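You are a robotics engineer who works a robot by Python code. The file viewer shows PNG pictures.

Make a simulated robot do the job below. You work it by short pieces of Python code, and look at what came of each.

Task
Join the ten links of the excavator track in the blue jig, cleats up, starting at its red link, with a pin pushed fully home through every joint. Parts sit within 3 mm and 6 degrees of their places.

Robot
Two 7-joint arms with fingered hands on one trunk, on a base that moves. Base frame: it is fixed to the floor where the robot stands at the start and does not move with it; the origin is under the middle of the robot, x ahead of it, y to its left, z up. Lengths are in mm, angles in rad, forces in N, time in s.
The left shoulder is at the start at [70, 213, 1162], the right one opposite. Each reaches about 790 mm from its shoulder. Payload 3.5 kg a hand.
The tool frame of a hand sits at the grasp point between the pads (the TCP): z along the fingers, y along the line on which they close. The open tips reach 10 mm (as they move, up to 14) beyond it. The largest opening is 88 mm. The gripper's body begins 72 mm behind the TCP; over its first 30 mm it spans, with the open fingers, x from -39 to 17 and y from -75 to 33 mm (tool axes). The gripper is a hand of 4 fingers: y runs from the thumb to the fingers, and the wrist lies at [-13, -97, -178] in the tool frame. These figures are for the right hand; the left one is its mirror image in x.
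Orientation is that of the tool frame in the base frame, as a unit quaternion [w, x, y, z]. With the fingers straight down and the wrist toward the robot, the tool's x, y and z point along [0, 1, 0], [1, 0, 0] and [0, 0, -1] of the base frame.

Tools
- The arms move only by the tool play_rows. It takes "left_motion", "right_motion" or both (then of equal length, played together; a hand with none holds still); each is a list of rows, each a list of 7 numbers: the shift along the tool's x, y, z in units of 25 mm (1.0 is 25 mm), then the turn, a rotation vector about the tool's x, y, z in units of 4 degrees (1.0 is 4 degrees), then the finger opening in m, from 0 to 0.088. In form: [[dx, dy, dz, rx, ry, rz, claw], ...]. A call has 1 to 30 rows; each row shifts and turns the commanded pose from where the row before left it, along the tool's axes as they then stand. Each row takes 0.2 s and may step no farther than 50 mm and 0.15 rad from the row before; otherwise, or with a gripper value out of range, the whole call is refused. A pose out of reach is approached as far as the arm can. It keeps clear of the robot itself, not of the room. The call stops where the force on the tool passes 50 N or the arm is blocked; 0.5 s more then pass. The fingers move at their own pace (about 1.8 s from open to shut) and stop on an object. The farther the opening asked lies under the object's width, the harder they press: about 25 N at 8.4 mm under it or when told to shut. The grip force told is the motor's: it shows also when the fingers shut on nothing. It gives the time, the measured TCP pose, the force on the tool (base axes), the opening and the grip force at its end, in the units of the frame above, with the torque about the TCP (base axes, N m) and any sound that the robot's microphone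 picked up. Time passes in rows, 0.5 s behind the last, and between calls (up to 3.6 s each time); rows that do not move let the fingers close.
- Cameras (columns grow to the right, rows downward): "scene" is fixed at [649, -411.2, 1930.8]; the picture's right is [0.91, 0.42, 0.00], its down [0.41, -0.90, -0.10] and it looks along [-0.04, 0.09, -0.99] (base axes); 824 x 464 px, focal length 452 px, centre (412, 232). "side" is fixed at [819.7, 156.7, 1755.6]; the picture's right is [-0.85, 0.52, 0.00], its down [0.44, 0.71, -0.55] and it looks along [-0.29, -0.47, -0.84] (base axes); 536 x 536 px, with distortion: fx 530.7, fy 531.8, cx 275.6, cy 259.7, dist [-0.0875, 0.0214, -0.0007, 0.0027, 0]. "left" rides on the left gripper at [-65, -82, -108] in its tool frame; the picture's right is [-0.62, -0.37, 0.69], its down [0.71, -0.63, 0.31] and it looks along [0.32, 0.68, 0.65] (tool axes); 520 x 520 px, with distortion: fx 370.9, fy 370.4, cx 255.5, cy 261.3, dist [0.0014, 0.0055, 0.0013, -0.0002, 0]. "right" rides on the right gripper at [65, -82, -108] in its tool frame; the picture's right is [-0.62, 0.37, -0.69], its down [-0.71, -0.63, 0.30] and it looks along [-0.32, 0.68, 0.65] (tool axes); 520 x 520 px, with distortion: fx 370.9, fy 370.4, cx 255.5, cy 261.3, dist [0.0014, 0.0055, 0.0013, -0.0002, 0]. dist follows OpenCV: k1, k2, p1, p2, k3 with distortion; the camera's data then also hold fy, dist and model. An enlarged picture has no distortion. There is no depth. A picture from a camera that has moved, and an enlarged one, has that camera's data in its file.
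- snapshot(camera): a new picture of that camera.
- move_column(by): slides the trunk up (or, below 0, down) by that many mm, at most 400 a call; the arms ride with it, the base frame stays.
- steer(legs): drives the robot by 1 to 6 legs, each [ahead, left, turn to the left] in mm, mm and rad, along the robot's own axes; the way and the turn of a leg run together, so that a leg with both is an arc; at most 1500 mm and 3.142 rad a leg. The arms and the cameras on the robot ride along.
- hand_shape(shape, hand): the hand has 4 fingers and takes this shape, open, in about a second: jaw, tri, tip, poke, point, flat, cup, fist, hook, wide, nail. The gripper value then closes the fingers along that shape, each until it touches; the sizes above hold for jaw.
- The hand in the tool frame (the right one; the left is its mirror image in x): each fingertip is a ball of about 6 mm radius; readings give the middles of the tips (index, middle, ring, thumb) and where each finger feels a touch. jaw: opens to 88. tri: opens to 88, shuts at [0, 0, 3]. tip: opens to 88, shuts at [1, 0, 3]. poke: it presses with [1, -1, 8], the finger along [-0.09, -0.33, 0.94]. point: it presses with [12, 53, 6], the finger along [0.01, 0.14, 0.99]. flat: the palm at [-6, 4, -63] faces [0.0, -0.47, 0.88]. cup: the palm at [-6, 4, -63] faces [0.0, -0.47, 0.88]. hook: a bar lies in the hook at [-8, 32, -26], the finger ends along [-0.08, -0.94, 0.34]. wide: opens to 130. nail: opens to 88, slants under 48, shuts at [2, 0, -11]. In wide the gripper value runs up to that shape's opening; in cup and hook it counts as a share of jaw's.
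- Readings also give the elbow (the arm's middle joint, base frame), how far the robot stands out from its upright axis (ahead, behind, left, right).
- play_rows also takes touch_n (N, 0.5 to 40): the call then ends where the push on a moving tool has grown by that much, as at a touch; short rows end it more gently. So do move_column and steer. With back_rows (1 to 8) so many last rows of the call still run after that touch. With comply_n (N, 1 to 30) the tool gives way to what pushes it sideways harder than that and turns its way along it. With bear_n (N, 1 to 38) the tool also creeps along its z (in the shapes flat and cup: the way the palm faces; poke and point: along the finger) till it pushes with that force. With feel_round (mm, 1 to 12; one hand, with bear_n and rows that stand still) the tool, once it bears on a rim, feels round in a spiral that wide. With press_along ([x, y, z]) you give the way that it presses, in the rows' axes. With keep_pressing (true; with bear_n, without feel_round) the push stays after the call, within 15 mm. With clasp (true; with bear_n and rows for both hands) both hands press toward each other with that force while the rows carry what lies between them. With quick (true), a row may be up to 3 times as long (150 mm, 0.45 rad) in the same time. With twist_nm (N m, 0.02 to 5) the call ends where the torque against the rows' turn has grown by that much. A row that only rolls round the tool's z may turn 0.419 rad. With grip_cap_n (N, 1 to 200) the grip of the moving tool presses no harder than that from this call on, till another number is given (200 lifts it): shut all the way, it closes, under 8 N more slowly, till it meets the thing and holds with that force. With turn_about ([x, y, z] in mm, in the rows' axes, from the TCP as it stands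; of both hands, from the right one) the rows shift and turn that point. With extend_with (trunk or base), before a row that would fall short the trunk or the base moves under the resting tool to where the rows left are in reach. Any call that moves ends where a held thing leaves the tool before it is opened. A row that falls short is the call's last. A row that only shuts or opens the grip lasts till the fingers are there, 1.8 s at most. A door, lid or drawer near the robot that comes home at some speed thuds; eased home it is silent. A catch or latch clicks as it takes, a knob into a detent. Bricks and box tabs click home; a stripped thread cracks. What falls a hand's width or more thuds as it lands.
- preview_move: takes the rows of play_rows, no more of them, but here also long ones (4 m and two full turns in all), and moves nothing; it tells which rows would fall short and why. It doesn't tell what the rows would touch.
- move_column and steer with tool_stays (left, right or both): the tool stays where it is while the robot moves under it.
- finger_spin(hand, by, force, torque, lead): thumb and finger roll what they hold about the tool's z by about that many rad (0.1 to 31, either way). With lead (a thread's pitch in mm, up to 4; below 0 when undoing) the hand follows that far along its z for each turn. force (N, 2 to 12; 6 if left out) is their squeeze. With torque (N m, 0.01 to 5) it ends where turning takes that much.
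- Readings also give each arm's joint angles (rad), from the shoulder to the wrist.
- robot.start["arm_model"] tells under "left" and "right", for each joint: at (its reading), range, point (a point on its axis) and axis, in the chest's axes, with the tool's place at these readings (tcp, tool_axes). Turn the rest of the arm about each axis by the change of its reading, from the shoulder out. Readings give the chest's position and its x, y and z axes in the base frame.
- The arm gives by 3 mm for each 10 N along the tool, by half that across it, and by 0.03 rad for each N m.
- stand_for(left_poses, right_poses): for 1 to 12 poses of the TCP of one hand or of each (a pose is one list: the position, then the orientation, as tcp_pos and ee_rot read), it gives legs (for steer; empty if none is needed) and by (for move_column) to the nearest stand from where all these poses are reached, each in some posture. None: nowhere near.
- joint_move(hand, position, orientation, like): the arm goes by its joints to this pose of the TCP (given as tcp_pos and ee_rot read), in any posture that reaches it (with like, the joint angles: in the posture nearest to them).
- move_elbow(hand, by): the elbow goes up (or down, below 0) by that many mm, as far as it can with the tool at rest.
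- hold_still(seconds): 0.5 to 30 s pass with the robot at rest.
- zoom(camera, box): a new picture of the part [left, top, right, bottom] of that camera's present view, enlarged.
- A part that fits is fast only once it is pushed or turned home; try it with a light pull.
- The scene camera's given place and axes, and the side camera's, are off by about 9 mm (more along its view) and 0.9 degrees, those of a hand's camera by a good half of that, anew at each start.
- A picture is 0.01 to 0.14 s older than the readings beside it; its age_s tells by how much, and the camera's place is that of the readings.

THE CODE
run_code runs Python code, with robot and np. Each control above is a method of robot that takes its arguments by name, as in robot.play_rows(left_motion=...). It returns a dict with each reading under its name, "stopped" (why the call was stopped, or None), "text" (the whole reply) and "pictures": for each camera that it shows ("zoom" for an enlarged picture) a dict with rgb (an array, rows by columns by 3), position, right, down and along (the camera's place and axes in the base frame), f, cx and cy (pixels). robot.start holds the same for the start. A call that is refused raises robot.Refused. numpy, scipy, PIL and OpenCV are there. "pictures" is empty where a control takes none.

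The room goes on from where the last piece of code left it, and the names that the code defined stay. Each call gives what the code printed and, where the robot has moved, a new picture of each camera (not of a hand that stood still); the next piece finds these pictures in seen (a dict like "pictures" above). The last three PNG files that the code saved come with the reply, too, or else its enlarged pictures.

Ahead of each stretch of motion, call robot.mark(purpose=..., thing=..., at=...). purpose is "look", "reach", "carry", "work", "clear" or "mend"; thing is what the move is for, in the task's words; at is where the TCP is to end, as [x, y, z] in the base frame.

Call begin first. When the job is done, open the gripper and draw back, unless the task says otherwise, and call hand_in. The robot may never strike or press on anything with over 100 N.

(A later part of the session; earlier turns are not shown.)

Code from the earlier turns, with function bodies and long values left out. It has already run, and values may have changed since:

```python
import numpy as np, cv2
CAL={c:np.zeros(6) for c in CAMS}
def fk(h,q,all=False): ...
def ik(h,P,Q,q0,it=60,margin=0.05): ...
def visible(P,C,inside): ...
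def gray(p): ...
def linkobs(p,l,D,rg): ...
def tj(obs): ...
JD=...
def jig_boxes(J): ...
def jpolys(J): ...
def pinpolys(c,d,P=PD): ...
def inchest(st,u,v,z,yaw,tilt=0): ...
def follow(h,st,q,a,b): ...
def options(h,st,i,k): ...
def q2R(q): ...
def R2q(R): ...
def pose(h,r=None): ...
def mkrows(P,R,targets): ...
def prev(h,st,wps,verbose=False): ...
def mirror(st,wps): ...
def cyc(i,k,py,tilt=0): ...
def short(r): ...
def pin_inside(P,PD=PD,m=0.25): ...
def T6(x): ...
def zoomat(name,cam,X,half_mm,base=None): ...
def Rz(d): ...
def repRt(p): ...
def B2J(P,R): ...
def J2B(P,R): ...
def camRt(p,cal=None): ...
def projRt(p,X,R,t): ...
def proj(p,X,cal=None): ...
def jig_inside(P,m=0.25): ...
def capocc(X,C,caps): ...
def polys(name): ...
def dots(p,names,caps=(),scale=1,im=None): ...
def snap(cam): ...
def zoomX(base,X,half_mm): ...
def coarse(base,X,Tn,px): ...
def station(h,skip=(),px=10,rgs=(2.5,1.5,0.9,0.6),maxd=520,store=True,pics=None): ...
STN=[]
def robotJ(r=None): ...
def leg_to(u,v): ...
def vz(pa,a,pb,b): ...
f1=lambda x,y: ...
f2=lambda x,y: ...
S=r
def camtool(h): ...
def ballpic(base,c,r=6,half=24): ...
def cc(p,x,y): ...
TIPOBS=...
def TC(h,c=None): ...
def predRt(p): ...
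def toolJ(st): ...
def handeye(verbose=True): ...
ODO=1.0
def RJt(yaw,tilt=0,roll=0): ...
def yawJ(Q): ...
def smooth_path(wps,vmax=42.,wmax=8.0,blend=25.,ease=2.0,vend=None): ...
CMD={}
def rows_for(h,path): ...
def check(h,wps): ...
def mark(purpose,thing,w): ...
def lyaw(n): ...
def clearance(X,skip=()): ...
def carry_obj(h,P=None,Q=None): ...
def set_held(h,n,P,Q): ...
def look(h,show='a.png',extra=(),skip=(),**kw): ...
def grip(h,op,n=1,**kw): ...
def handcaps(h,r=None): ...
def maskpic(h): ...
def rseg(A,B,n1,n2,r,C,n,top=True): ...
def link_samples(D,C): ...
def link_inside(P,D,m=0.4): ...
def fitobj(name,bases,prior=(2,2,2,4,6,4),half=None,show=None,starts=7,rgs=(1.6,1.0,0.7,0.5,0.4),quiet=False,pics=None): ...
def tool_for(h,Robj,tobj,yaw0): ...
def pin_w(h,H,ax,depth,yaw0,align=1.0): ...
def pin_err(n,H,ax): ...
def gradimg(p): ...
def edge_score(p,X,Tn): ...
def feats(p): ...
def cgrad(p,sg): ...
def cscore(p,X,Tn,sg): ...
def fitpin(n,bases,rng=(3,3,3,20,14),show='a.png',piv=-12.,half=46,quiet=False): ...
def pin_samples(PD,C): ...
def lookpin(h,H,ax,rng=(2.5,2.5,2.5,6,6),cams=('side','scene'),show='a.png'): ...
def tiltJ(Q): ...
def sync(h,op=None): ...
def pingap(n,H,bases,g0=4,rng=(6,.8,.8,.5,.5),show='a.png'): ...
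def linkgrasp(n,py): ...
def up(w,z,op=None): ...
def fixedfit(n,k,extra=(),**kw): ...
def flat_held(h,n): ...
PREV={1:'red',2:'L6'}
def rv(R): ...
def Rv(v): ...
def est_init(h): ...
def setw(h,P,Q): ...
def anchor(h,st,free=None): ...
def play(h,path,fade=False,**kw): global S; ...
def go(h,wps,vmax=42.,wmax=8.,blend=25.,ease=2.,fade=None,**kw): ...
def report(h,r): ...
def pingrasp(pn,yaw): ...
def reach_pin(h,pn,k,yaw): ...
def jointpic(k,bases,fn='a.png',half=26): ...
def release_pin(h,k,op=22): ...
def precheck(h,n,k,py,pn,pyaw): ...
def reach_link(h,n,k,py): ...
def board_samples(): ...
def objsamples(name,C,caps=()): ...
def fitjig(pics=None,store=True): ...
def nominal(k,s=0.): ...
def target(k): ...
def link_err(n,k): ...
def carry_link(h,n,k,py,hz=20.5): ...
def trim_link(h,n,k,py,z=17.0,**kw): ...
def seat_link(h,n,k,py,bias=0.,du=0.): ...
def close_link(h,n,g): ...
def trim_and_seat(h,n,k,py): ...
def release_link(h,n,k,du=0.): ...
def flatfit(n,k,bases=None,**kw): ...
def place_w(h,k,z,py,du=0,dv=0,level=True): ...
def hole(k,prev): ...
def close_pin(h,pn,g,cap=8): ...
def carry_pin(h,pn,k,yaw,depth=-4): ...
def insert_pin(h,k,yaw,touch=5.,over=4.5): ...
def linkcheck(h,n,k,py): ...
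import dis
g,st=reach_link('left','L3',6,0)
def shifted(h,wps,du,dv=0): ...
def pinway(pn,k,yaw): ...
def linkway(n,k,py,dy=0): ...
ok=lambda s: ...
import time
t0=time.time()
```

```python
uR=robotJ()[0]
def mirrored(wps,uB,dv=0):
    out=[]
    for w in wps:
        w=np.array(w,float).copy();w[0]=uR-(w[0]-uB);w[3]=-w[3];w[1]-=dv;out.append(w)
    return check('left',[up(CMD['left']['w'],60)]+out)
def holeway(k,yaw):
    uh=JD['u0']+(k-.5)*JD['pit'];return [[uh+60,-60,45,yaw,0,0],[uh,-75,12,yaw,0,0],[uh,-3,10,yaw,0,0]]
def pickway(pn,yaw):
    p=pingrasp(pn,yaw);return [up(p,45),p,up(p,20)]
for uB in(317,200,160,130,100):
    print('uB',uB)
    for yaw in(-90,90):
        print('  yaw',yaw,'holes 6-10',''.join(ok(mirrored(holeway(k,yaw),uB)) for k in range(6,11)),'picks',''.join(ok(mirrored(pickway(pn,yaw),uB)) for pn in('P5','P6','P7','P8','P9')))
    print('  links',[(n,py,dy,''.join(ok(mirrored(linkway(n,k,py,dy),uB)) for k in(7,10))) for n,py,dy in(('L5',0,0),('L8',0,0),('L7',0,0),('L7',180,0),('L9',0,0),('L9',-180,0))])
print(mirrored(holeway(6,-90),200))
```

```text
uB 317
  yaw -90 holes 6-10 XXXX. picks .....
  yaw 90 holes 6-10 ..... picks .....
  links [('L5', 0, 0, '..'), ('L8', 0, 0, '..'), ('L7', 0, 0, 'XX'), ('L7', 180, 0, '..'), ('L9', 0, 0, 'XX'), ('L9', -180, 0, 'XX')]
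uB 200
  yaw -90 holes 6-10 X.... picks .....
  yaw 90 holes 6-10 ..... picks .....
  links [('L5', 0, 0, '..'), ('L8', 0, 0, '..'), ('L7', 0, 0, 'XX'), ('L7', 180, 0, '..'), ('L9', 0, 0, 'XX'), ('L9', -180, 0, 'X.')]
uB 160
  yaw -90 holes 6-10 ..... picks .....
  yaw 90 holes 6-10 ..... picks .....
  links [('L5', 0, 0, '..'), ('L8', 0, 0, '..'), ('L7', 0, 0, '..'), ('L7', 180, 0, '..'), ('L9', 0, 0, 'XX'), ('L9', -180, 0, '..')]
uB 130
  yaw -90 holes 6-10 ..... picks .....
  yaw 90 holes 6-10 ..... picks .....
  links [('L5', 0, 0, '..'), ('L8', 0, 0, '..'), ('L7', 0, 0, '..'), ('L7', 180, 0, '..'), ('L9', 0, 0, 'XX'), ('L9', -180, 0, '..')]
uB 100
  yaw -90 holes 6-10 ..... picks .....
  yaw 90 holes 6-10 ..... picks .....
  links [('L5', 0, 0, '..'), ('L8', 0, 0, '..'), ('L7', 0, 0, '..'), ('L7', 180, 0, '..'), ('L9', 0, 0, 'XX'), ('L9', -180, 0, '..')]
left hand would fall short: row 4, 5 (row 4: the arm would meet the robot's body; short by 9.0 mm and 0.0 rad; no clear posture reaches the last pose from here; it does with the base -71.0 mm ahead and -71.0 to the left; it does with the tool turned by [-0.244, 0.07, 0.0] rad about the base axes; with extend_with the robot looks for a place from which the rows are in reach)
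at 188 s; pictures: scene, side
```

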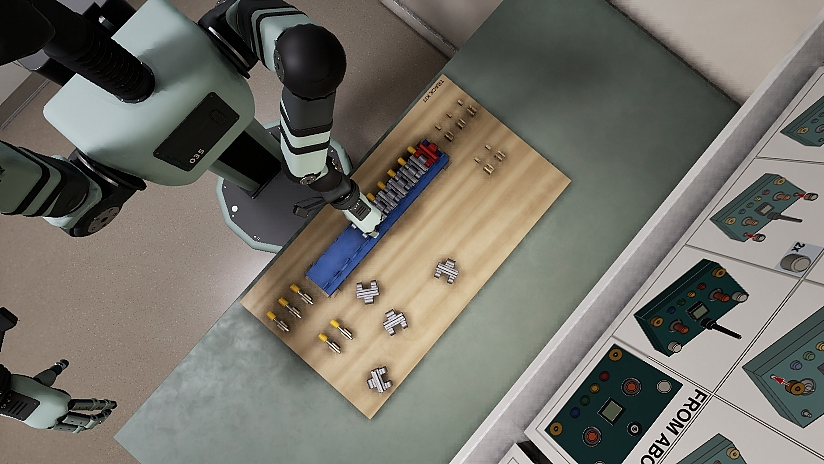

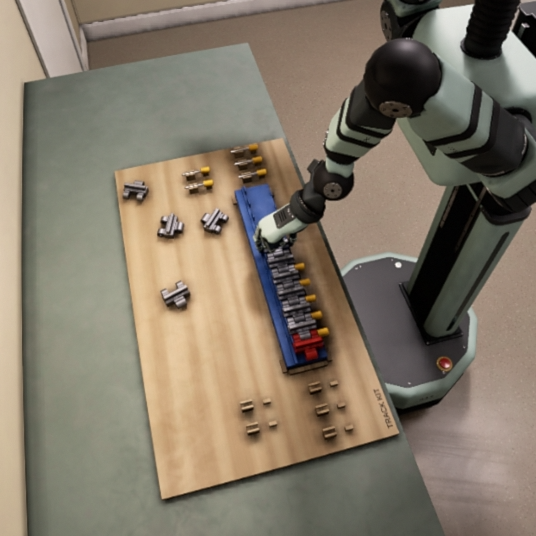

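```python
def flat(c,ind=0):
    out=[];line=None
    for i in dis.get_instructions(c):
        if i.opname in('RESUME','PRECALL','PUSH_NULL','CACHE','COPY_FREE_VARS','MAKE_CELL','KW_NAMES','EXTENDED_ARG','LOAD_CLOSURE'):continue
        l=i.positions.lineno if hasattr(i,'positions') and i.positions else None
        if l!=line:out.append('\n'+' '*ind);line=l
        o=i.opname;a=i.argrepr.replace('NULL + ','').replace('NULL|self + ','')
        if o.startswith('STORE_') and a:out.append('=>'+a+';')
        elif o in('LOAD_ATTR','LOAD_METHOD'):out.append('.'+a)
        elif o.startswith('LOAD_'):out.append(a if 'code object' not in a else '<fn>')
        elif o=='BINARY_OP':out.append(a)
        elif o=='BINARY_SUBSCR':out.append('[]')
        elif o.startswith('CALL'):out.append('call%s'%(i.arg or ''))
        else:out.append(o.lower()[:9]+(':'+a if a else ''))
    print(' '.join(out))
    for k in c.co_consts:
        if hasattr(k,'co_code'):print(' '*ind,'--',k.co_name);flat(k,ind+4)
for f in(est_init,play,anchor,handeye):print('#####',f.__name__);flat(f.__code__)
```

```text
##### est_init

 B2J + NULL CMD h [] 'B' [] call unpack_se =>P, Q; dict + NULL P, Q np .zeros + NULL|self 3 call1 np .zeros + NULL|self 3 call1 0 0 ('P', 'Q', 'dP', 'dr', 'n', 'nr') call6 EST h store_sub return_co:None
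##### play

 np .atleast_2d + NULL|self np .array + NULL|self path float call2 call1 =>path; EST h [] =>E; len + NULL path call1 =>N; 
 fade to_bool pop_jump_:to L1 1 np .clip + NULL|self np .arange + NULL|self N call1 1 + 0.7 N * / 0 1 call3 - jump_forw:to L2 np .ones + NULL|self N call1 =>f; 
 zip + NULL path, f call2 get_iter w k swap build_lis swap get_iter for_iter:to L4 unpack_se =>w, k; w None 3 binary_sl k, E 'dP' [] * - Rv + NULL k unary_neg E 'dr' [] * call1 RJt + NULL w 3 [] w 4 [] call2 @ w 5 [] build_tup list_appe jump_back:to L3 end_for pop_top =>T_; =>w; =>k; 
 fade to_bool pop_jump_:to L5 np .zeros + NULL|self 3 call1 E 'dP' store_sub np .zeros + NULL|self 3 call1 E 'dr' store_sub 
 range + NULL 0 N 30 call3 get_iter for_iter:to L11 =>i; 
 T_, i i 30 + binary_sl get_iter P Q g swap build_lis swap get_iter for_iter:to L8 unpack_se =>P, Q; =>g; build_lis J2B + NULL P, Q call2 list_exte g list_appe call6 list_appe jump_back:to L7 end_for pop_top =>tg; =>Q; =>P; =>g; robot .play_rows () build_map h '_motion' + mkrows + NULL build_lis J2B + NULL E 'P' [] E 'Q' [] call2 list_exte tg list_appe call6 call build_map dict_merg kw dict_merg call1 =>r, r; =>S; 
 path, i i 30 + binary_sl -1 [] .copy + NULL|self call CMD h [] 'w' store_sub T_, i i 30 + binary_sl -1 [] None 2 binary_sl unpack_se E 'P' store_sub E 'Q' store_sub True E 'moved' store_sub report + NULL h, r call2 pop_top 
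 r 'stopped' [] to_bool pop_jump_:to L9 jump_back:to L6 
 B2J + NULL pose + NULL h call1 call unpack_se =>P, Q; setw + NULL h, P Q call3 pop_top 
 np .linalg .norm + NULL|self rv + NULL Q, E 'Q' [] .T @ call1 call1 0.02 compare_o:bool(>) pop_jump_:to L10 Q, E 'Q' store_sub 0 E 'nr' store_sub 
 P, E 'P' store_sub 0 E 'n' store_sub np .zeros + NULL|self 3 call1 E 'dP' store_sub pop_top jump_forw:to L12 
 end_for pop_top 
 J2B + NULL E 'P' [] E 'Q' [] call2 CMD h [] 'B' store_sub 
 r return_va 
 swap pop_top 
 swap =>k; =>w; reraise 
 swap pop_top 
 swap =>g; =>Q; =>P; reraise
##### anchor

 toolJ + NULL st call1 unpack_se =>P, Q; EST h [] =>E; CMD h [] 'w' [] =>w; 
 free pop_jump_:to L2 np .linalg .norm + NULL|self S h '_ft_force' + [] call1 1.7 compare_o:< copy to_bool pop_jump_:to L1 pop_top E .get + NULL|self 'moved' True call2 =>free; 
 print + NULL '   seen - aimed' P, w None 3 binary_sl - np .degrees + NULL|self rv + NULL Q RJt + NULL w 3 [] w 4 [] call2 .T @ call1 call1 '| seen - est.cmd' P, E 'P' [] - free to_bool pop_jump_:to L3 'free' jump_forw:to L4 '' call6 pop_top 
 free to_bool pop_jump_:to L5 
 E 'P' [] P, E 'P' [] - max + NULL 1 E 'n' [] 1 + / 0.25 call2 * + E 'P' store_sub Rv + NULL rv + NULL Q, E 'Q' [] .T @ call1 max + NULL 1 E 'nr' [] 1 + / 0.15 call2 * call1 E 'Q' [] @ E 'Q' store_sub E 'n' copy copy [] 1 += swap swap store_sub E 'nr' copy copy [] 1 += swap swap store_sub False E 'moved' store_sub 
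 P, E 'P' [] - E 'dP' store_sub rv + NULL Q, E 'Q' [] .T @ call1 E 'dr' store_sub setw + NULL h, P Q call3 pop_top return_co:None
##### handeye

 sorted + NULL set + NULL <fn> make_func STN get_iter call call1 EPOCH build_set | call1 =>ep; ep .remove + NULL|self EPOCH call1 pop_top BJ 0 [] .copy + NULL|self call BJ 1 [] .copy + NULL|self call swap =>R0; =>t0; 
 R0 t0 build_tup <fn> make_func set_funct:closure =>un; 
 (False,) ep un build_tup <fn> make_func set_funct:closure set_funct:defaults =>res; 
 np .r_ CAL 'left' [] build_lis (1000.0, 1000.0, 1000.0, 1, 1, 1) list_exte * CAL 'right' [] build_lis (1000.0, 1000.0, 1000.0, 1, 1, 1) list_exte * np .zeros + NULL|self 6 call1 BJ 2 [] 1 - 1000 * np .zeros + NULL|self 3 len + NULL ep call1 * call1 build_tup [] =>x0; 
 least_squares + NULL res, x0 'soft_l1' 2 ('loss', 'f_scale') call4 =>s; un s .x call1 unpack_se =>cal, Rb; =>tb, sc; =>eo, res; s .x True call2 =>o; 
 CAL .update + NULL|self cal call1 pop_top Rb, tb sc build_lis BJ None None store_sli 
 verbose to_bool pop_jump_:to L5 
 np .sqrt + NULL|self np .diag + NULL|self np .linalg .inv + NULL|self s .jac .T s .jac @ call1 call1 call1 =>sd; 
 cal get_iter for_iter:to L2 =>h; print + NULL h 'cam in tool' TC + NULL h call1 1 [] 'rot' np .degrees + NULL|self cal, h [] None 3 binary_sl call1 call5 pop_top jump_back:to L1 end_for pop_top 
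 print + NULL 'sd' sd None 19 binary_sl call2 pop_top print + NULL 'BJ' tb np .degrees + NULL|self Rot .from_matrix + NULL|self Rb call1 .as_euler + NULL|self 'ZYX' call1 call1 'scale %.4f' sc % 'epochs' eo .ravel + NULL|self call call6 pop_top print + NULL verbose 1 compare_o:bool(>) pop_jump_:to L3 o, verbose unary_neg None binary_sl jump_forw:to L4 o call1 pop_top return_co:None 
 return_co:None
 -- <genexpr>

     return_ge pop_top .0 get_iter for_iter:to L2 =>s, s; 'epoch' [] yield_val pop_top jump_back:to L1 end_for pop_top return_co:None 
     call3 reraise
 -- un

     x None 6 binary_sl build_lis (0.001, 0.001, 0.001, 1, 1, 1) list_exte * x 6 12 binary_sl build_lis (0.001, 0.001, 0.001, 1, 1, 1) list_exte * ('left', 'right') build_con R0 Rot .from_rotvec + NULL|self x 12 15 binary_sl 1000 / call1 .as_matrix + NULL|self call @ t0 R0 x 15 18 binary_sl @ + 1 x 18 [] 1000 / + x 19 None binary_sl .reshape + NULL|self -1 3 call2 build_tup return_va
 -- res

     un x call1 unpack_se =>cal, Rb; =>tb, sc; =>eo; build_lis =>r; build_lis =>out; 
     STN get_iter for_iter:to L4 =>s; 
     pose + NULL s 'cam' [] s 'S' [] call2 unpack_se =>P, Q; Rb .T P, tb - @ sc / =>P, Rb; .T Q @ =>Q; 
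     s 'epoch' [] EPOCH compare_o:bool(!=) pop_jump_:to L2 
     eo ep .index + NULL|self s 'epoch' [] call1 [] =>o; Rot .from_rotvec + NULL|self 0 0 o 2 [] 1000 / build_lis call1 .as_matrix + NULL|self call =>Ro; np .array + NULL|self build_lis (250, -400, 0.0) list_exte call1 =>c, Ro; P, c - @ c + o 0 [] o 1 [] 0 build_lis + =>P, Ro; Q @ =>Q; 
     TC + NULL s 'cam' [] cal, s 'cam' [] [] call2 unpack_se =>R; =>t; Q, R @ P, Q t @ sc / + =>tp; =>Rp; 
     np .r_ Rot .from_matrix + NULL|self s 'R' [] .T Rp @ call1 .as_rotvec + NULL|self call 1000 * s 'R' [] .T tp s 't' [] - @ build_tup [] =>d; 
     'W' s contains_ pop_jump_:to L3 
     R .T t @ 1000 / =>a; np .eye + NULL|self 6 call1 =>G; np .array + NULL|self 0 a 2 [] unary_neg a 1 [] build_lis a 2 [] 0 a 0 [] unary_neg build_lis a 1 [] unary_neg a 0 [] 0 build_lis build_lis call1 unary_neg G 3 None build_sli None 3 build_sli build_tup store_sub 
     np .linalg .inv + NULL|self s 'H' [] call1 G np .diag + NULL|self 1.3 build_lis 3 * 0.4 build_lis 3 * + call1 2 ** @ G .T @ + =>Cv; np .linalg .cholesky + NULL|self np .linalg .inv + NULL|self Cv call1 call1 .T s 'W' store_sub 
     r .append + NULL|self s 'W' [] d @ call1 pop_top s 'R' [] R .T @ =>Qs; out .append + NULL|self np .r_ s 't' [] Qs t @ sc / - P - np .degrees + NULL|self Rot .from_matrix + NULL|self Qs Q .T @ call1 .as_rotvec + NULL|self call call1 build_tup [] call1 pop_top jump_back:to L1 
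     end_for pop_top 
     raw to_bool pop_jump_:to L5 np .array + NULL|self out call1 return_va 
     TIPOBS get_iter for_iter:to L7 unpack_se =>h; =>Xc; =>tp; =>sg; 
     TC + NULL h cal h [] call2 unpack_se =>R; =>t; r .append + NULL|self R Xc @ sc * t + tp - sg / call1 pop_top jump_back:to L6 
     end_for pop_top 
     cal get_iter for_iter:to L9 =>h; r .append + NULL|self cal h [] build_lis (0.006, 0.006, 0.006, 3.5, 3.5, 4) list_exte / call1 pop_top jump_back:to L8 end_for pop_top 
     r, Rb 2 None 2 build_sli build_tup [] 0.0007 / sc 1 - 0.006 / build_lis eo ODO ODO 2 ODO * build_lis / .ravel + NULL|self call build_lis += =>r; 
     np .concatenate + NULL|self r call1 return_va
at 188 s; pictures: none, as the robot has not moved
```

```python
PREV[7]='L3'
release_link('left','L3',6,du=-1.1)
w=CMD['left']['w'].copy();park=np.array([-20,-80,210,0,0,59.])
print(check('left',[up(w,55),park]))
mark('clear','track link 6',park)
r=go('left',[up(w,60),park],vmax=45,blend=25)
fitjig();flatfit('L0',5);flatfit('L3',6)
jointpic(5.5,[snap('side'),snap('scene')],'b.png',half=60)
print(len(TIPOBS),[t[0] for t in TIPOBS],ODO,CAL,[ (s['cam'],s['epoch']) for s in STN if s['cam']=='right'])
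```

```text
t 188.2 left | J [241.25  28.8   15.51] yaw -0.4 | err [ 0.06 -1.77  0.48] | F [0.19 0.06 0.7 ] | open 43.7 grip 8.5 | tips [-0.1, 27.5, 3.2] [-1.2, -29.7, 3.0]
   >> left_touch: [[0.4, 24.0, 3.7], -, -, [-0.8, -26.1, 2.0]]
t 189.7 left | J [240.9   28.91  15.11] yaw -0.4 | err [-0.28 -1.67  0.07] | F [-0.32  0.01 -0.5 ] | open 60.4 grip 0.1 | tips [-0.2, 35.0, 2.1] [-0.9, -35.2, 2.4]
left station n 883 med 0.115 tcp seen - predicted [-0.24  1.78 -0.55] rot deg [-0.04  0.08  0.14]
   seen - aimed [-0.52  0.12 -0.48] [-0.49  0.07 -0.  ] | seen - est.cmd [0.15 0.41 0.11] free
left hand would fall short: row 2 (row 2: joint 4 at its end (1 is at the shoulder); short by 238.0 mm and 0.0 rad; no clear posture reaches the last pose from here; it does with the base -71.0 mm ahead and 71.0 to the left; it does with the tool turned by [0.07, 0.244, 0.0] rad about the base axes; with extend_with the robot looks for a place from which the rows are in reach)
t 191.2 left | J [173.64   4.24  97.81] yaw -0.4 | err [ 193.64   84.24 -112.19] | F [ 0.05  0.54 -0.3 ] | open 60.2 grip 0.1 | tips [-0.2, 35.0, 2.1] [-0.9, -35.2, 2.4]
   >> left hand out of reach, approached as far as the arm can: row 5 (row 5: joint 4 at its end (1 is at the shoulder); short by 37.0 mm and 0.0 rad)
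jig: left end [0.11 0.57] right end [0.11 0.03] yaw -0.08 1149
L0 at [205.46  29.62  -0.17] yaw,pitch,roll [-0.58 -0.03  0.08] n [126, 159] scores [0.58 0.57 0.57 0.57] sd [0.05 0.03 0.08 0.2  0.14 0.08]
   link 5 off its place by [-0.8   0.31 -0.17] | knuckle - fork [ 0.   -0.58  0.08] | aim [-0.21  0.57]
L3 at [241.71  29.89  -0.18] yaw,pitch,roll [ 0.03 -0.05  0.04] n [87, 157] scores [0.61 0.6  0.6  0.6 ] sd [0.04 0.03 0.09 0.16 0.15 0.08]
   link 6 off its place by [-0.85  0.63 -0.18] | knuckle - fork [-0.05  0.45 -0.04] | aim [-0.2   0.09]
2 ['left', 'left'] 1.0 {'scene': array([-0.01,  0.  ,  0.01, -2.83, -1.25,  8.03]), 'side': array([ 0.01,  0.  ,  0.  , -0.72,  1.36, -8.68]), 'left': array([-0.  , -0.01, -0.  ,  5.71, -4.97, -0.36]), 'right': array([-0.  , -0.  ,  0.  ,  0.1 , -0.78, -2.93])} [('right', 0)]
at 191 s; pictures: scene, left, side, b.png
```

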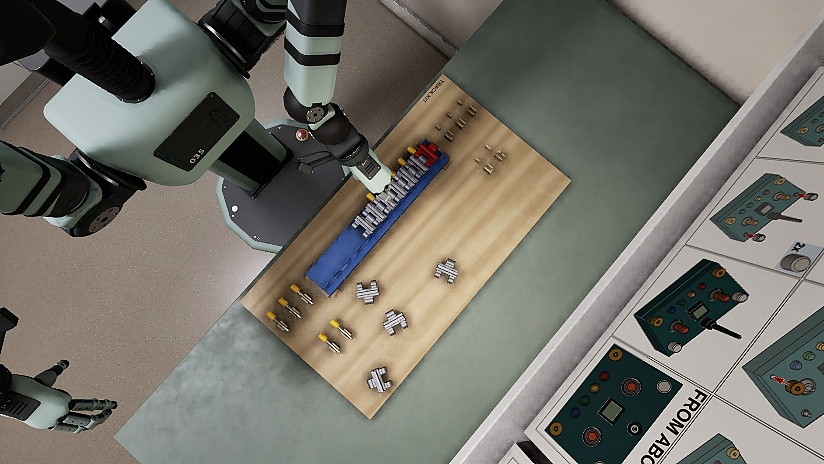

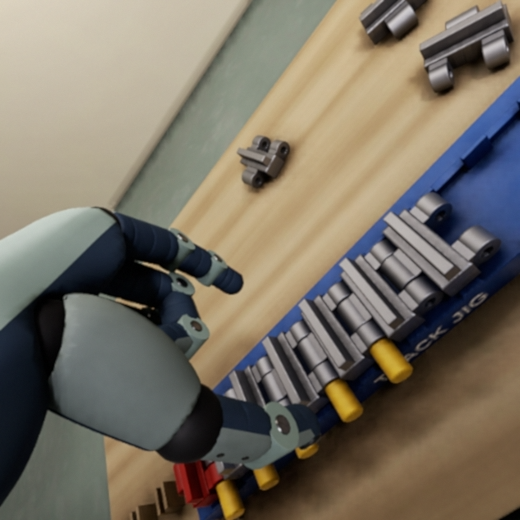

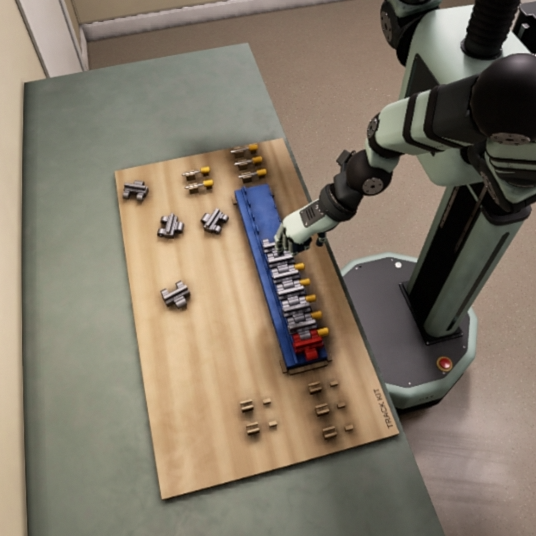

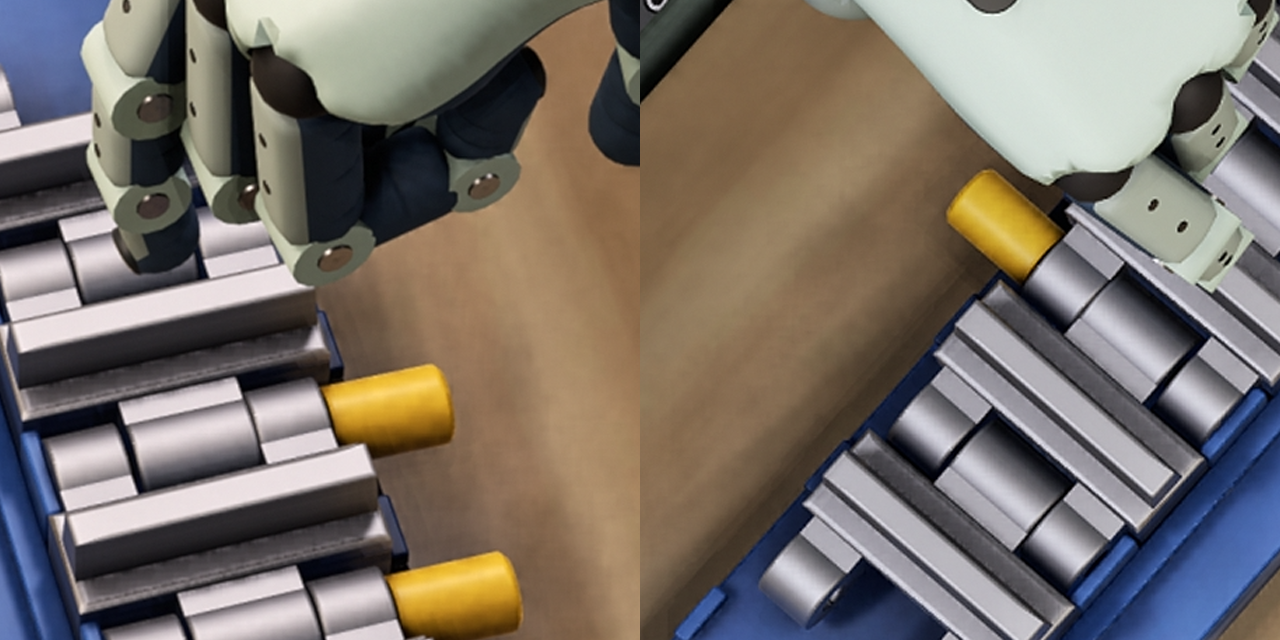

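```python
sync('right',88);est_init('right');print(CMD['right']['w'])
p=pingrasp('P5',-90);print(p)
print(check('right',[[560,-20,150,-60,0,26],up(p,45),p,up(p,20),[445,-75,45,-90,0,0]]))
def rsh(wps,uB):
    out=[]
    for w in wps:
        w=np.array(w,float).copy();w[0]+=uR-uB;out.append(w)
    return check('right',[[600,-20,120,out[0][3]/2,0,26]]+out)
for uB in(160,145,130):
    print('uB',uB,'holes 6-10',''.join(ok(rsh(holeway(k,-90),uB)) for k in range(6,11)),'picks',''.join(ok(rsh(pickway(pn,-90),uB)) for pn in('P6','P7','P8','P9')))
    print('  links',[(n,py,dy,''.join(ok(rsh(linkway(n,k,py,dy),uB)) for k in(7,8,9,10))) for n,py,dy in(('L5',0,0),('L8',0,0),('L7',0,0),('L9',-180,0))])
print(rsh(holeway(6,-90),145))
```

```text
[723.26 -88.32 307.92  -0.26   0.03  88.  ]
[457.94   1.3   -3.71 -90.     0.    26.  ]
right hand would fall short: row 1, 2, 3, 4, 5 (row 1: the arm would meet the robot's body; short by 204.0 mm and 0.908 rad; another posture of the arm reaches the last pose; with extend_with the robot looks for a place from which the rows are in reach)
uB 160 holes 6-10 XXXXX picks XXXX
  links [('L5', 0, 0, 'XXXX'), ('L8', 0, 0, '....'), ('L7', 0, 0, 'XXXX'), ('L9', -180, 0, 'XXXX')]
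uB 145 holes 6-10 XXXXX picks XXXX
  links [('L5', 0, 0, 'XXXX'), ('L8', 0, 0, '....'), ('L7', 0, 0, 'XXXX'), ('L9', -180, 0, 'XXXX')]
uB 130 holes 6-10 XXXXX picks XXXX
  links [('L5', 0, 0, 'XXXX'), ('L8', 0, 0, '....'), ('L7', 0, 0, 'XXXX'), ('L9', -180, 0, 'XXXX')]
right hand would fall short: row 1, 2, 3, 4 (row 1: the arm would meet the robot's body; short by 192.0 mm and 0.646 rad; the last pose is in reach with the trunk moved by -50.0 mm; with extend_with the robot looks for a place from which the rows are in reach)
at 191 s; pictures: scene, side
```

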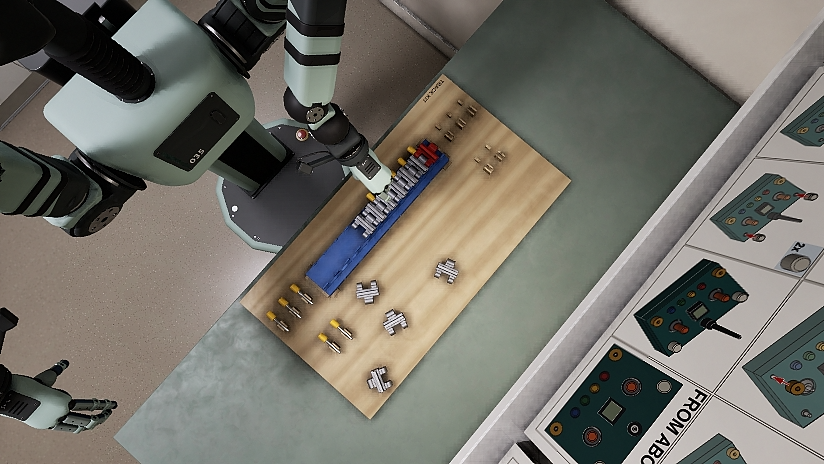

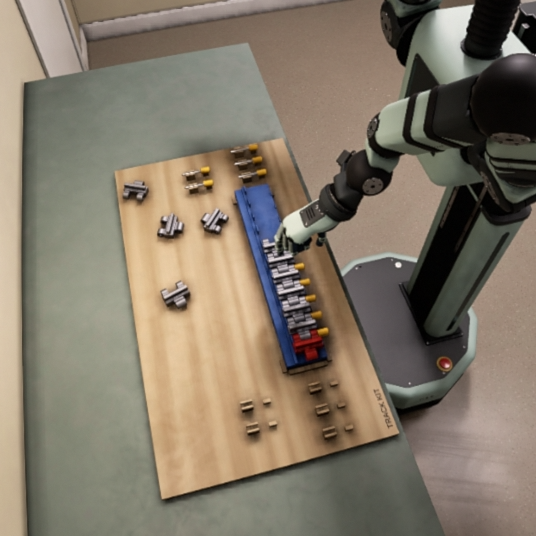

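```python
for m in([[680,30,150,0,0,26]],[[650,40,120,0,0,26]],[[640,20,120,-20,0,26]],[[700,0,120,-30,0,26]],[[600,60,120,-30,0,26]],[[620,80,170,0,0,26]],[[620,80,170,-30,0,26]],[[720,-60,150,0,0,26],[600,0,70,-50,0,26]],[[580,20,70,-20,0,26]],[[520,20,70,0,0,26]],[[660,60,200,-20,0,26],[560,30,80,-60,0,26]]):
    s=check('right',m+[up(p,45),p,up(p,20),[445,-75,45,-90,0,0]]);print(m,s[:170])
```

```text
[[680, 30, 150, 0, 0, 26]] right hand would fall short: row 2, 3 (row 2: the arm would meet the robot's body; short by 102.0 mm and 0.646 rad; another posture of the arm reaches the last pose; with
[[650, 40, 120, 0, 0, 26]] right hand would fall short: row 2 (row 2: the arm would meet the robot's body; short by 93.0 mm and 0.716 rad; another posture of the arm reaches the last pose; with ext
[[640, 20, 120, -20, 0, 26]] right hand would fall short: row 1, 2 (row 1: the arm would meet the robot's body; short by 138.0 mm and 0.209 rad; another posture of the arm reaches the last pose; with
[[700, 0, 120, -30, 0, 26]] right hand would fall short: row 2 (row 2: the arm would meet the robot's body; short by 124.0 mm and 0.506 rad; another posture of the arm reaches the last pose; with ex
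[[600, 60, 120, -30, 0, 26]] right hand would fall short: row 1, 2, 3, 4, 5, 6 (row 1: the arm would meet the robot's body; short by 200.0 mm and 0.384 rad; another posture of the arm reaches the las
[[620, 80, 170, 0, 0, 26]] right hand would fall short: row 2 (row 2: the arm would meet the robot's body; short by 98.0 mm and 0.716 rad; another posture of the arm reaches the last pose; with ext
[[620, 80, 170, -30, 0, 26]] right hand would fall short: row 1, 2, 3, 4, 5, 6 (row 1: the arm would meet the robot's body; short by 179.0 mm and 0.384 rad; another posture of the arm reaches the las
[[720, -60, 150, 0, 0, 26], [600, 0, 70, -50, 0, 26]] right hand would fall short: row 2, 3, 4, 5, 6 (row 2: joint 4 at its end (1 is at the shoulder); short by 111.0 mm and 0.611 rad; another posture of the arm reaches the 
[[580, 20, 70, -20, 0, 26]] right hand would fall short: row 1, 2, 3, 4, 5, 6 (row 1: the arm would meet the robot's body; short by 218.0 mm and 0.244 rad; another posture of the arm reaches the las
[[520, 20, 70, 0, 0, 26]] right hand would fall short: row 1, 2, 3, 4, 5, 6 (row 1: the arm would meet the robot's body; short by 243.0 mm and 0.0 rad; another posture of the arm reaches the last 
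[[660, 60, 200, -20, 0, 26], [560, 30, 80, -60, 0, 26]] right hand would fall short: row 1, 2 (row 1: the arm would meet the robot's body; short by 107.0 mm and 0.192 rad; another posture of the arm reaches the last pose; with
at 191 s; pictures: scene, side
```

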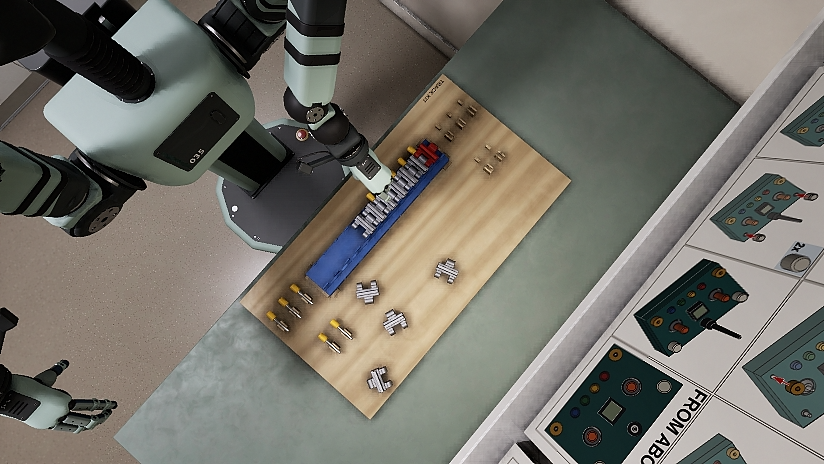

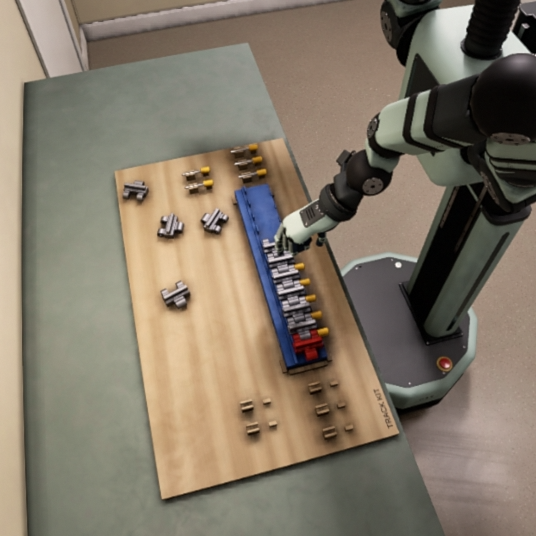

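```python
print(S['left_joint angles'],S['right_joint angles'])
tail=[up(p,45),p,up(p,20),[450,-70,45,-90,0,0],[396,-75,12,-90,0,0],[396,-3,10,-90,0,0]]
rng=np.random.default_rng(1);good=[]
w0=CMD['right']['w']
t0=time.time()
for i in range(70):
    m=[[rng.uniform(560,740),rng.uniform(0,160),rng.uniform(50,200),rng.uniform(-70,15),0,26]]
    s=check('right',m+tail)
    if ok(s)=='.':
        L=np.linalg.norm(np.array(m[0][:3])-w0[:3])+np.linalg.norm(np.array(m[0][:3])-tail[0][:3]);good.append((L,m))
    if time.time()-t0>50:break
for L,m in sorted(good)[:12]:print(int(L),np.round(m))
print(len(good),i)
```

```text
[2.648, 0.347, 0.648, 2.515, 0.756, 0.295, 0.276] [2.964, -0.211, -1.431, 2.121, -1.175, -0.628, -0.414]
0 69
at 191 s; pictures: scene, side
```

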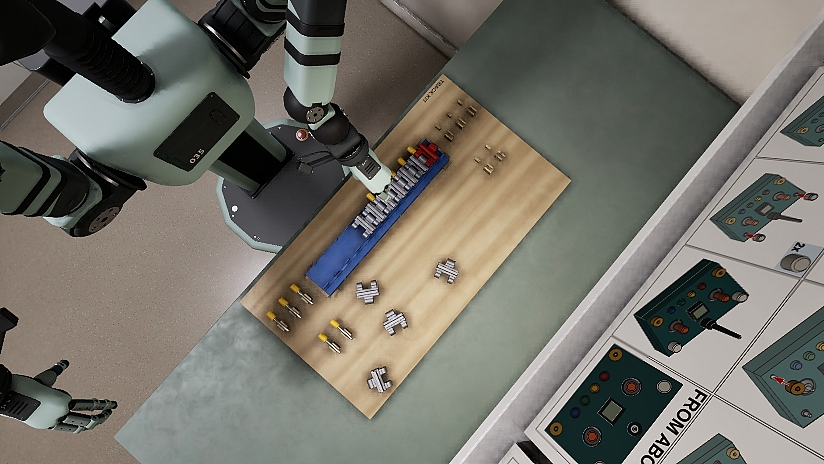

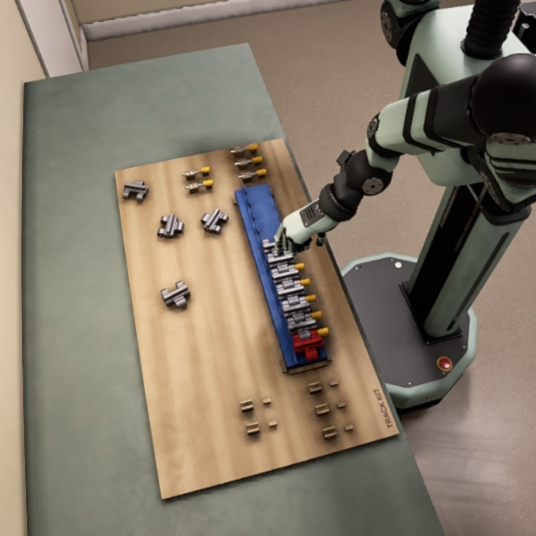

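```python
for m in([[600,-20,120,35,0,26]],[[600,-20,120,35,0,26],[500,60,60,0,0,26]],[[620,40,100,30,0,26],[480,100,50,0,0,26]],[[620,80,170,0,0,26],[500,120,50,0,0,26]],[[620,80,170,0,0,26],[500,160,50,-30,0,26]]):
    print(m,check('right',m)[:60],'|',check('right',m+tail)[:200])
for f in['fk','ik']:
    print('####',f);flat(globals()[f].__code__)
print(robot.start['arm_model']['right'])
```

```text
[[600, -20, 120, 35, 0, 26]] every row is in reach | right hand would fall short: row 2, 3, 4, 5, 6, 7, 8, 9 (row 2: the arm would meet the robot's body; short by 30.0 mm and 0.419 rad; the last pose is in reach with the trunk moved by -50.0 mm; with ex
[[600, -20, 120, 35, 0, 26], [500, 60, 60, 0, 0, 26]] right hand would fall short: row 2 (row 2: the arm would mee | right hand would fall short: row 2, 8, 9 (row 2: the arm would meet the robot's body; short by 64.0 mm and 0.279 rad; the last pose is in reach with the trunk moved by -50.0 mm; with extend_with the r
[[620, 40, 100, 30, 0, 26], [480, 100, 50, 0, 0, 26]] right hand would fall short: row 2 (row 2: the arm would mee | right hand would fall short: row 2, 8, 9 (row 2: the arm would meet the robot's body; short by 79.0 mm and 0.262 rad; the last pose is in reach with the trunk moved by -50.0 mm; with extend_with the r
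[[620, 80, 170, 0, 0, 26], [500, 120, 50, 0, 0, 26]] every row is in reach | right hand would fall short: row 8, 9 (row 8: the arm would meet the robot's body; short by 18.0 mm and 0.0 rad; the last pose is in reach with the trunk moved by -50.0 mm; with extend_with the robot 
[[620, 80, 170, 0, 0, 26], [500, 160, 50, -30, 0, 26]] right hand would fall short: row 2 (row 2: the arm would mee | right hand would fall short: row 2, 8, 9 (row 2: the arm would meet the robot's body; short by 151.0 mm and 0.419 rad; the last pose is in reach with the trunk moved by -50.0 mm; with extend_with the 
#### fk

 AM h [] =>m; np .eye + NULL|self 3 call1 =>R; np .zeros + NULL|self 3 call1 =>t; build_lis =>pts; build_lis =>axs; 
 range + NULL 7 call1 get_iter for_iter:to L2 =>i; 
 np .array + NULL|self m 'axis' [] i [] call1 =>a, a; np .linalg .norm + NULL|self a call1 / =>a; np .array + NULL|self m 'point' [] i [] call1 =>p; 
 pts .append + NULL|self R, p @ t + call1 pop_top axs .append + NULL|self R, a @ call1 pop_top 
 q, i [] m 'at' [] i [] - =>th; np .array + NULL|self 0 a 2 [] unary_neg a 1 [] build_lis a 2 [] 0 a 0 [] unary_neg build_lis a 1 [] unary_neg a 0 [] 0 build_lis build_lis call1 =>K; 
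 np .eye + NULL|self 3 call1 np .sin + NULL|self th call1 K * + 1 np .cos + NULL|self th call1 - K * K @ + =>Ri; 
 R, p Ri, p @ - @ t + =>t, R; Ri @ =>R; jump_back:to L1 
 end_for pop_top 
 R np .array + NULL|self m 'tcp' [] call1 @ t + =>P, R; np .array + NULL|self m 'tool_axes' [] call1 .T @ =>Q; 
 all to_bool pop_jump_:to L3 P, Q np .array + NULL|self pts call1 np .array + NULL|self axs call1 build_tup return_va P, Q build_tup return_va
#### ik

 np .array + NULL|self AM h [] 'range' [] call1 =>rg, rg; None None build_sli 0 build_tup [] margin + =>lo, rg; None None build_sli 1 build_tup [] margin - =>hi; np .clip + NULL|self np .array + NULL|self q0 float call2 lo, hi call3 =>q; 
 range + NULL it call1 get_iter for_iter:to L8 =>k; 
 fk + NULL h, q True call3 unpack_se =>p, R; =>pts, axs; 
 np .r_ P, p - 300 / Rot .from_matrix + NULL|self Q, R .T @ call1 .as_rotvec + NULL|self call build_tup [] =>e; 
 np .linalg .norm + NULL|self e call1 0.002 compare_o:bool(<) pop_jump_:to L2 q True build_tup swap pop_top return_va 
 np .r_ np .cross + NULL|self axs, p pts - call2 .T 300 / axs .T build_tup [] =>J; 
 np .ones + NULL|self 7 bool call2 =>free; 
 range + NULL 3 call1 get_iter for_iter:to L5 =>_; 
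 J free * =>Jf; Jf .T np .linalg .solve + NULL|self Jf Jf .T @ 0.002 np .eye + NULL|self 6 call1 * + e call2 @ =>dq; 
 q, lo compare_o:<= dq 0 compare_o:< & q, hi compare_o:>= dq 0 compare_o:> & | =>bad; 
 bad .any + NULL|self call to_bool pop_jump_:to L4 pop_top jump_forw:to L6 
 free bad unary_inv &= =>free; jump_back:to L3 
 end_for pop_top 
 np .abs + NULL|self dq call1 .max + NULL|self call =>n; 
 n 0.4 compare_o:bool(>) pop_jump_:to L7 dq 0.4 n / *= =>dq; 
 np .clip + NULL|self q dq + lo, hi call3 =>q; jump_back:to L1 
 end_for pop_top 
 q False build_tup return_va
{'at': [2.96322, -0.2145, -1.43449, 2.12825, -1.17286, -0.62465, -0.42167], 'range': [[-1.15192, 2.96706], [-0.40143, 2.56563], [-2.56563, 2.56563], [0.03491, 2.51327], [-1.46608, 1.46608], [-2.00713, 2.00713], [-3.00197, 3.00197]], 'point': [[67.4, -144.0, 0.5], [67.4, -211.5, 0.6], [82.5, -192.5, 85.7], [122.8, -176.3, 289.7], [141.6, -392.9, 238.2], [207.8, -410.3, 214.9], [241.1, -410.3, 171.1]], 'axis': [[0.0, -1.0, 0.0012], [0.9845, -0.0002, -0.1751], [0.1711, 0.2141, 0.9617], [0.9704, 0.1325, -0.2021], [-0.2355, 0.3304, -0.914], [-0.326, -0.9128, -0.246], [0.605, -0.0014, -0.7962]], 'slides': [False, False, False, False, False, False, False], 'tcp': [305.4, -398.0, 37.4], 'tool_axes': [[0.0001, 1.0, -0.0018], [1.0, -0.0001, 0.004], [0.004, -0.0018, -1.0]]}
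at 191 s; pictures: scene, side
```

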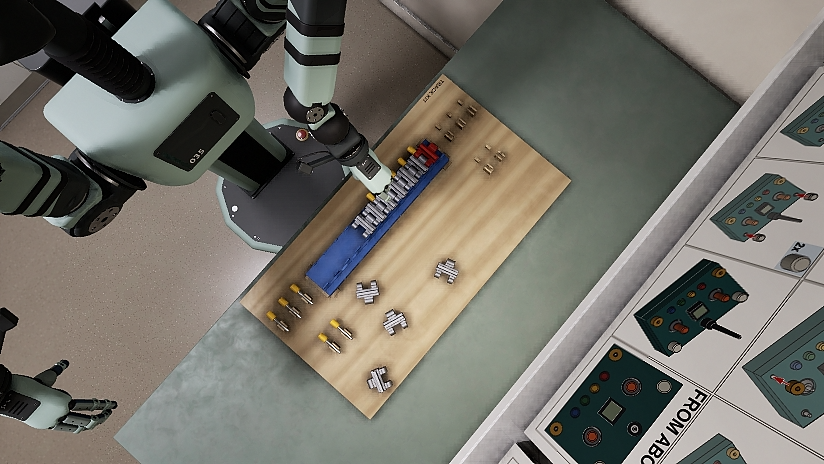

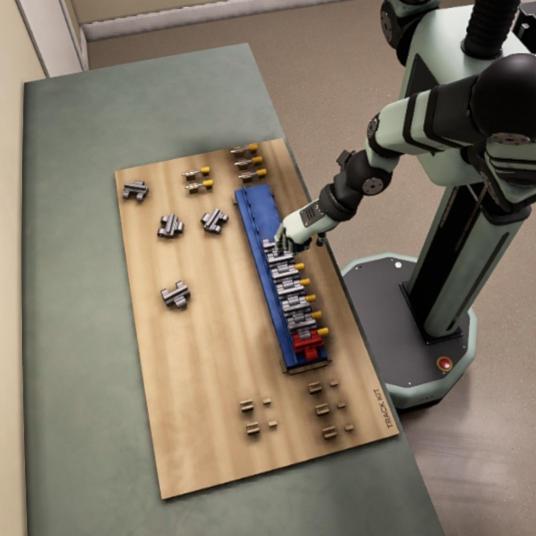

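```python
hov=np.array([460,0,70,-90,0,88.])
Pb,Qb=J2B(hov[:3],RJt(hov[3],0))
C=np.array(S['chest position']);A=np.array(S['chest axes']).T
like=[2.30,-0.15,-0.67,2.15,-1.05,-0.5,-1.82]
q0=np.array(S['right_joint angles']);print('fk check',C+A@fk('right',q0)[0],S['right_tcp_pos'])
q,okk=ik('right',A.T@(Pb-C),A.T@Qb,like);print(q,okk)
for t in np.linspace(0,1,9):
    P,Q,pts,_=fk('right',q0+(q-q0)*t,True);Pj,Qj=B2J(C+A@P,A@Q);print(np.round(Pj),np.round(Qj[:,2],2),'elbow',np.round(B2J(C+A@pts[3],A)[0]))
print(R2q(Qb),Pb)
```

```text
fk check [ 250.2  -772.83 1196.92] [252.9, -773.8, 1196.8]
[ 1.98 -0.35 -0.04  0.87 -1.42 -1.96 -2.86] False
[723. -91. 308.] [-0.  0. -1.] elbow [ 500. -275.  562.]
[706. -68. 290.] [ 0.28 -0.19 -0.94] elbow [ 493. -235.  551.]
[688. -40. 272.] [ 0.51 -0.19 -0.84] elbow [ 486. -198.  534.]
[663.  -6. 250.] [ 0.62 -0.05 -0.78] elbow [ 479. -163.  512.]
[629.  28. 221.] [ 0.59  0.1  -0.8 ] elbow [ 471. -133.  486.]
[583.  56. 187.] [ 0.45  0.17 -0.88] elbow [ 462. -108.  456.]
[530.  75. 152.] [ 0.26  0.11 -0.96] elbow [452. -87. 424.]
[474.  82. 119.] [ 0.12 -0.06 -0.99] elbow [443. -72. 390.]
[419.  81.  93.] [ 0.04 -0.26 -0.96] elbow [433. -63. 355.]
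[np.float64(-0.00034354886013346873), np.float64(0.9893562823058593), np.float64(-0.14551288414152394), np.float64(-0.0001708359597840765)] [ 411.77 -549.01  961.17]
at 191 s; pictures: none, as the robot has not moved
```

```python
print(robot.start['arm_model']['left']['at'],robot.start['arm_model']['left']['range'])
sg=np.sign(np.array(robot.start['arm_model']['left']['at'])*np.array(robot.start['arm_model']['right']['at']));print(sg)
like=np.array([2.269,-0.204,0.672,2.04,1.049,-0.501,1.817])*sg
P,Q=fk('right',like);print(B2J(C+A@P,A@Q))
for z in(70,55,45):
    hov=np.array([460,0,z,-90,0,88.]);Pb,Qb=J2B(hov[:3],RJt(hov[3],0))
    q,okk=ik('right',A.T@(Pb-C),A.T@Qb,like);print(z,q,okk)
for t in np.linspace(0,1,9):
    P,Q,pts,_=fk('right',q0+(q-q0)*t,True);Pj,Qj=B2J(C+A@P,A@Q);print(np.round(Pj),np.round(Qj[:,2],2),'elbow',np.round(B2J(C+A@pts[3],A)[0]))
```

```text
[2.44189, -0.14923, 1.10148, 1.36607, 1.11771, -0.31608, -0.03526] [[-1.15192, 2.96706], [-0.40143, 2.56563], [-2.56563, 2.56563], [0.03491, 2.51327], [-1.46608, 1.46608], [-2.00713, 2.00713], [-3.00197, 3.00197]]
[ 1.  1. -1.  1. -1.  1.  1.]
(array([515.56,  -7.05,  41.67]), array([[ 0.15,  0.53, -0.84],
       [ 0.96, -0.26,  0.01],
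       [-0.22, -0.81, -0.55]]))
70 [ 2.55 -0.35  0.54  2.    0.77 -0.73  1.76] True
55 [ 2.5  -0.35  0.54  2.    0.78 -0.69  1.78] True
45 [ 2.47 -0.35  0.54  1.99  0.79 -0.67  1.79] True
[723. -91. 308.] [-0.  0. -1.] elbow [ 500. -275.  562.]
[707. -58. 268.] [-0.1  -0.17 -0.98] elbow [ 493. -250.  556.]
[685. -29. 226.] [-0.17 -0.29 -0.94] elbow [ 484. -227.  547.]
[658.  -6. 185.] [-0.2  -0.35 -0.92] elbow [ 474. -206.  536.]
[626.  10. 145.] [-0.2  -0.36 -0.91] elbow [ 463. -187.  523.]
[589.  19. 108.] [-0.17 -0.32 -0.93] elbow [ 452. -171.  510.]
[549.  20.  78.] [-0.12 -0.25 -0.96] elbow [ 440. -158.  496.]
[505.  14.  56.] [-0.06 -0.14 -0.99] elbow [ 429. -148.  482.]
[460.  -0.  45.] [-0. -0. -1.] elbow [ 418. -140.  469.]
at 191 s; pictures: none, as the robot has not moved
```

```python
_,Ql,pl,al=fk('left',np.zeros(7),True);_,Qr,pr,ar=fk('right',np.zeros(7),True)
print(al,ar,pl,pr,Ql,Qr,sep='\n')
ql=np.array([2.269,-0.204,0.672,2.04,1.049,-0.501,1.817])
P,Q,pts,_=fk('left',ql,True);print(B2J(C+A@P,A@Q),[np.round(B2J(C+A@x,A)[0]) for x in pts])
P,Q,pts,_=fk('right',q,True);print(B2J(C+A@P,A@Q),[np.round(B2J(C+A@x,A)[0]) for x in pts])
```

```text
[[ 0. -1.  0.]
 [ 1.  0.  0.]
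 [-0.  0.  1.]
 [-0.  1. -0.]
 [ 1.  0.  0.]
 [ 0. -1.  0.]
 [-0.  0.  1.]]
[[ 0. -1.  0.]
 [-1.  0. -0.]
 [ 0. -0. -1.]
 [-0.  1. -0.]
 [-1. -0. -0.]
 [ 0. -1.  0.]
 [ 0. -0. -1.]]
[[  67.4   146.8     0.1 ]
 [  67.39  214.3     0.03]
 [  67.66  214.18  -88.54]
 [  39.27  213.92 -295.13]
 [  68.73  213.67 -516.65]
 [  68.9   213.55 -589.02]
 [  68.99  213.45 -643.98]]
[[  67.4  -144.      0.5 ]
 [  67.4  -211.5     0.56]
 [  67.65 -211.54  -87.93]
 [  39.18 -211.76 -294.55]
 [  68.59 -212.06 -516.04]
 [  68.8  -212.18 -588.34]
 [  68.9  -212.17 -643.36]]
[[-0.   0.8 -0.6]
 [ 1.  -0.  -0. ]
 [-0.  -0.6 -0.8]]
[[-0.   0.8 -0.6]
 [ 1.  -0.  -0. ]
 [-0.  -0.6 -0.8]]
(array([167.93, -18.18,  10.51]), array([[ 0., -1., -0.],
       [-1., -0.,  0.],
       [-0.,  0., -1.]])) [array([ 172., -330.,  270.]), array([ 104., -329.,  270.]), array([ 122., -263.,  326.]), array([183., -95., 438.]), array([298., -65., 246.]), array([266., -31., 190.]), array([233., -31., 146.])]
(array([459.99,  -0.03,  45.02]), array([[-0.,  1., -0.],
       [ 1., -0., -0.],
       [ 0.,  0., -1.]])) [array([ 466., -331.,  270.]), array([ 534., -331.,  271.]), array([ 503., -279.,  336.]), array([ 418., -140.,  469.]), array([336., -57., 276.]), array([362., -13., 225.]), array([396., -13., 180.])]
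at 191 s; pictures: none, as the robot has not moved
```

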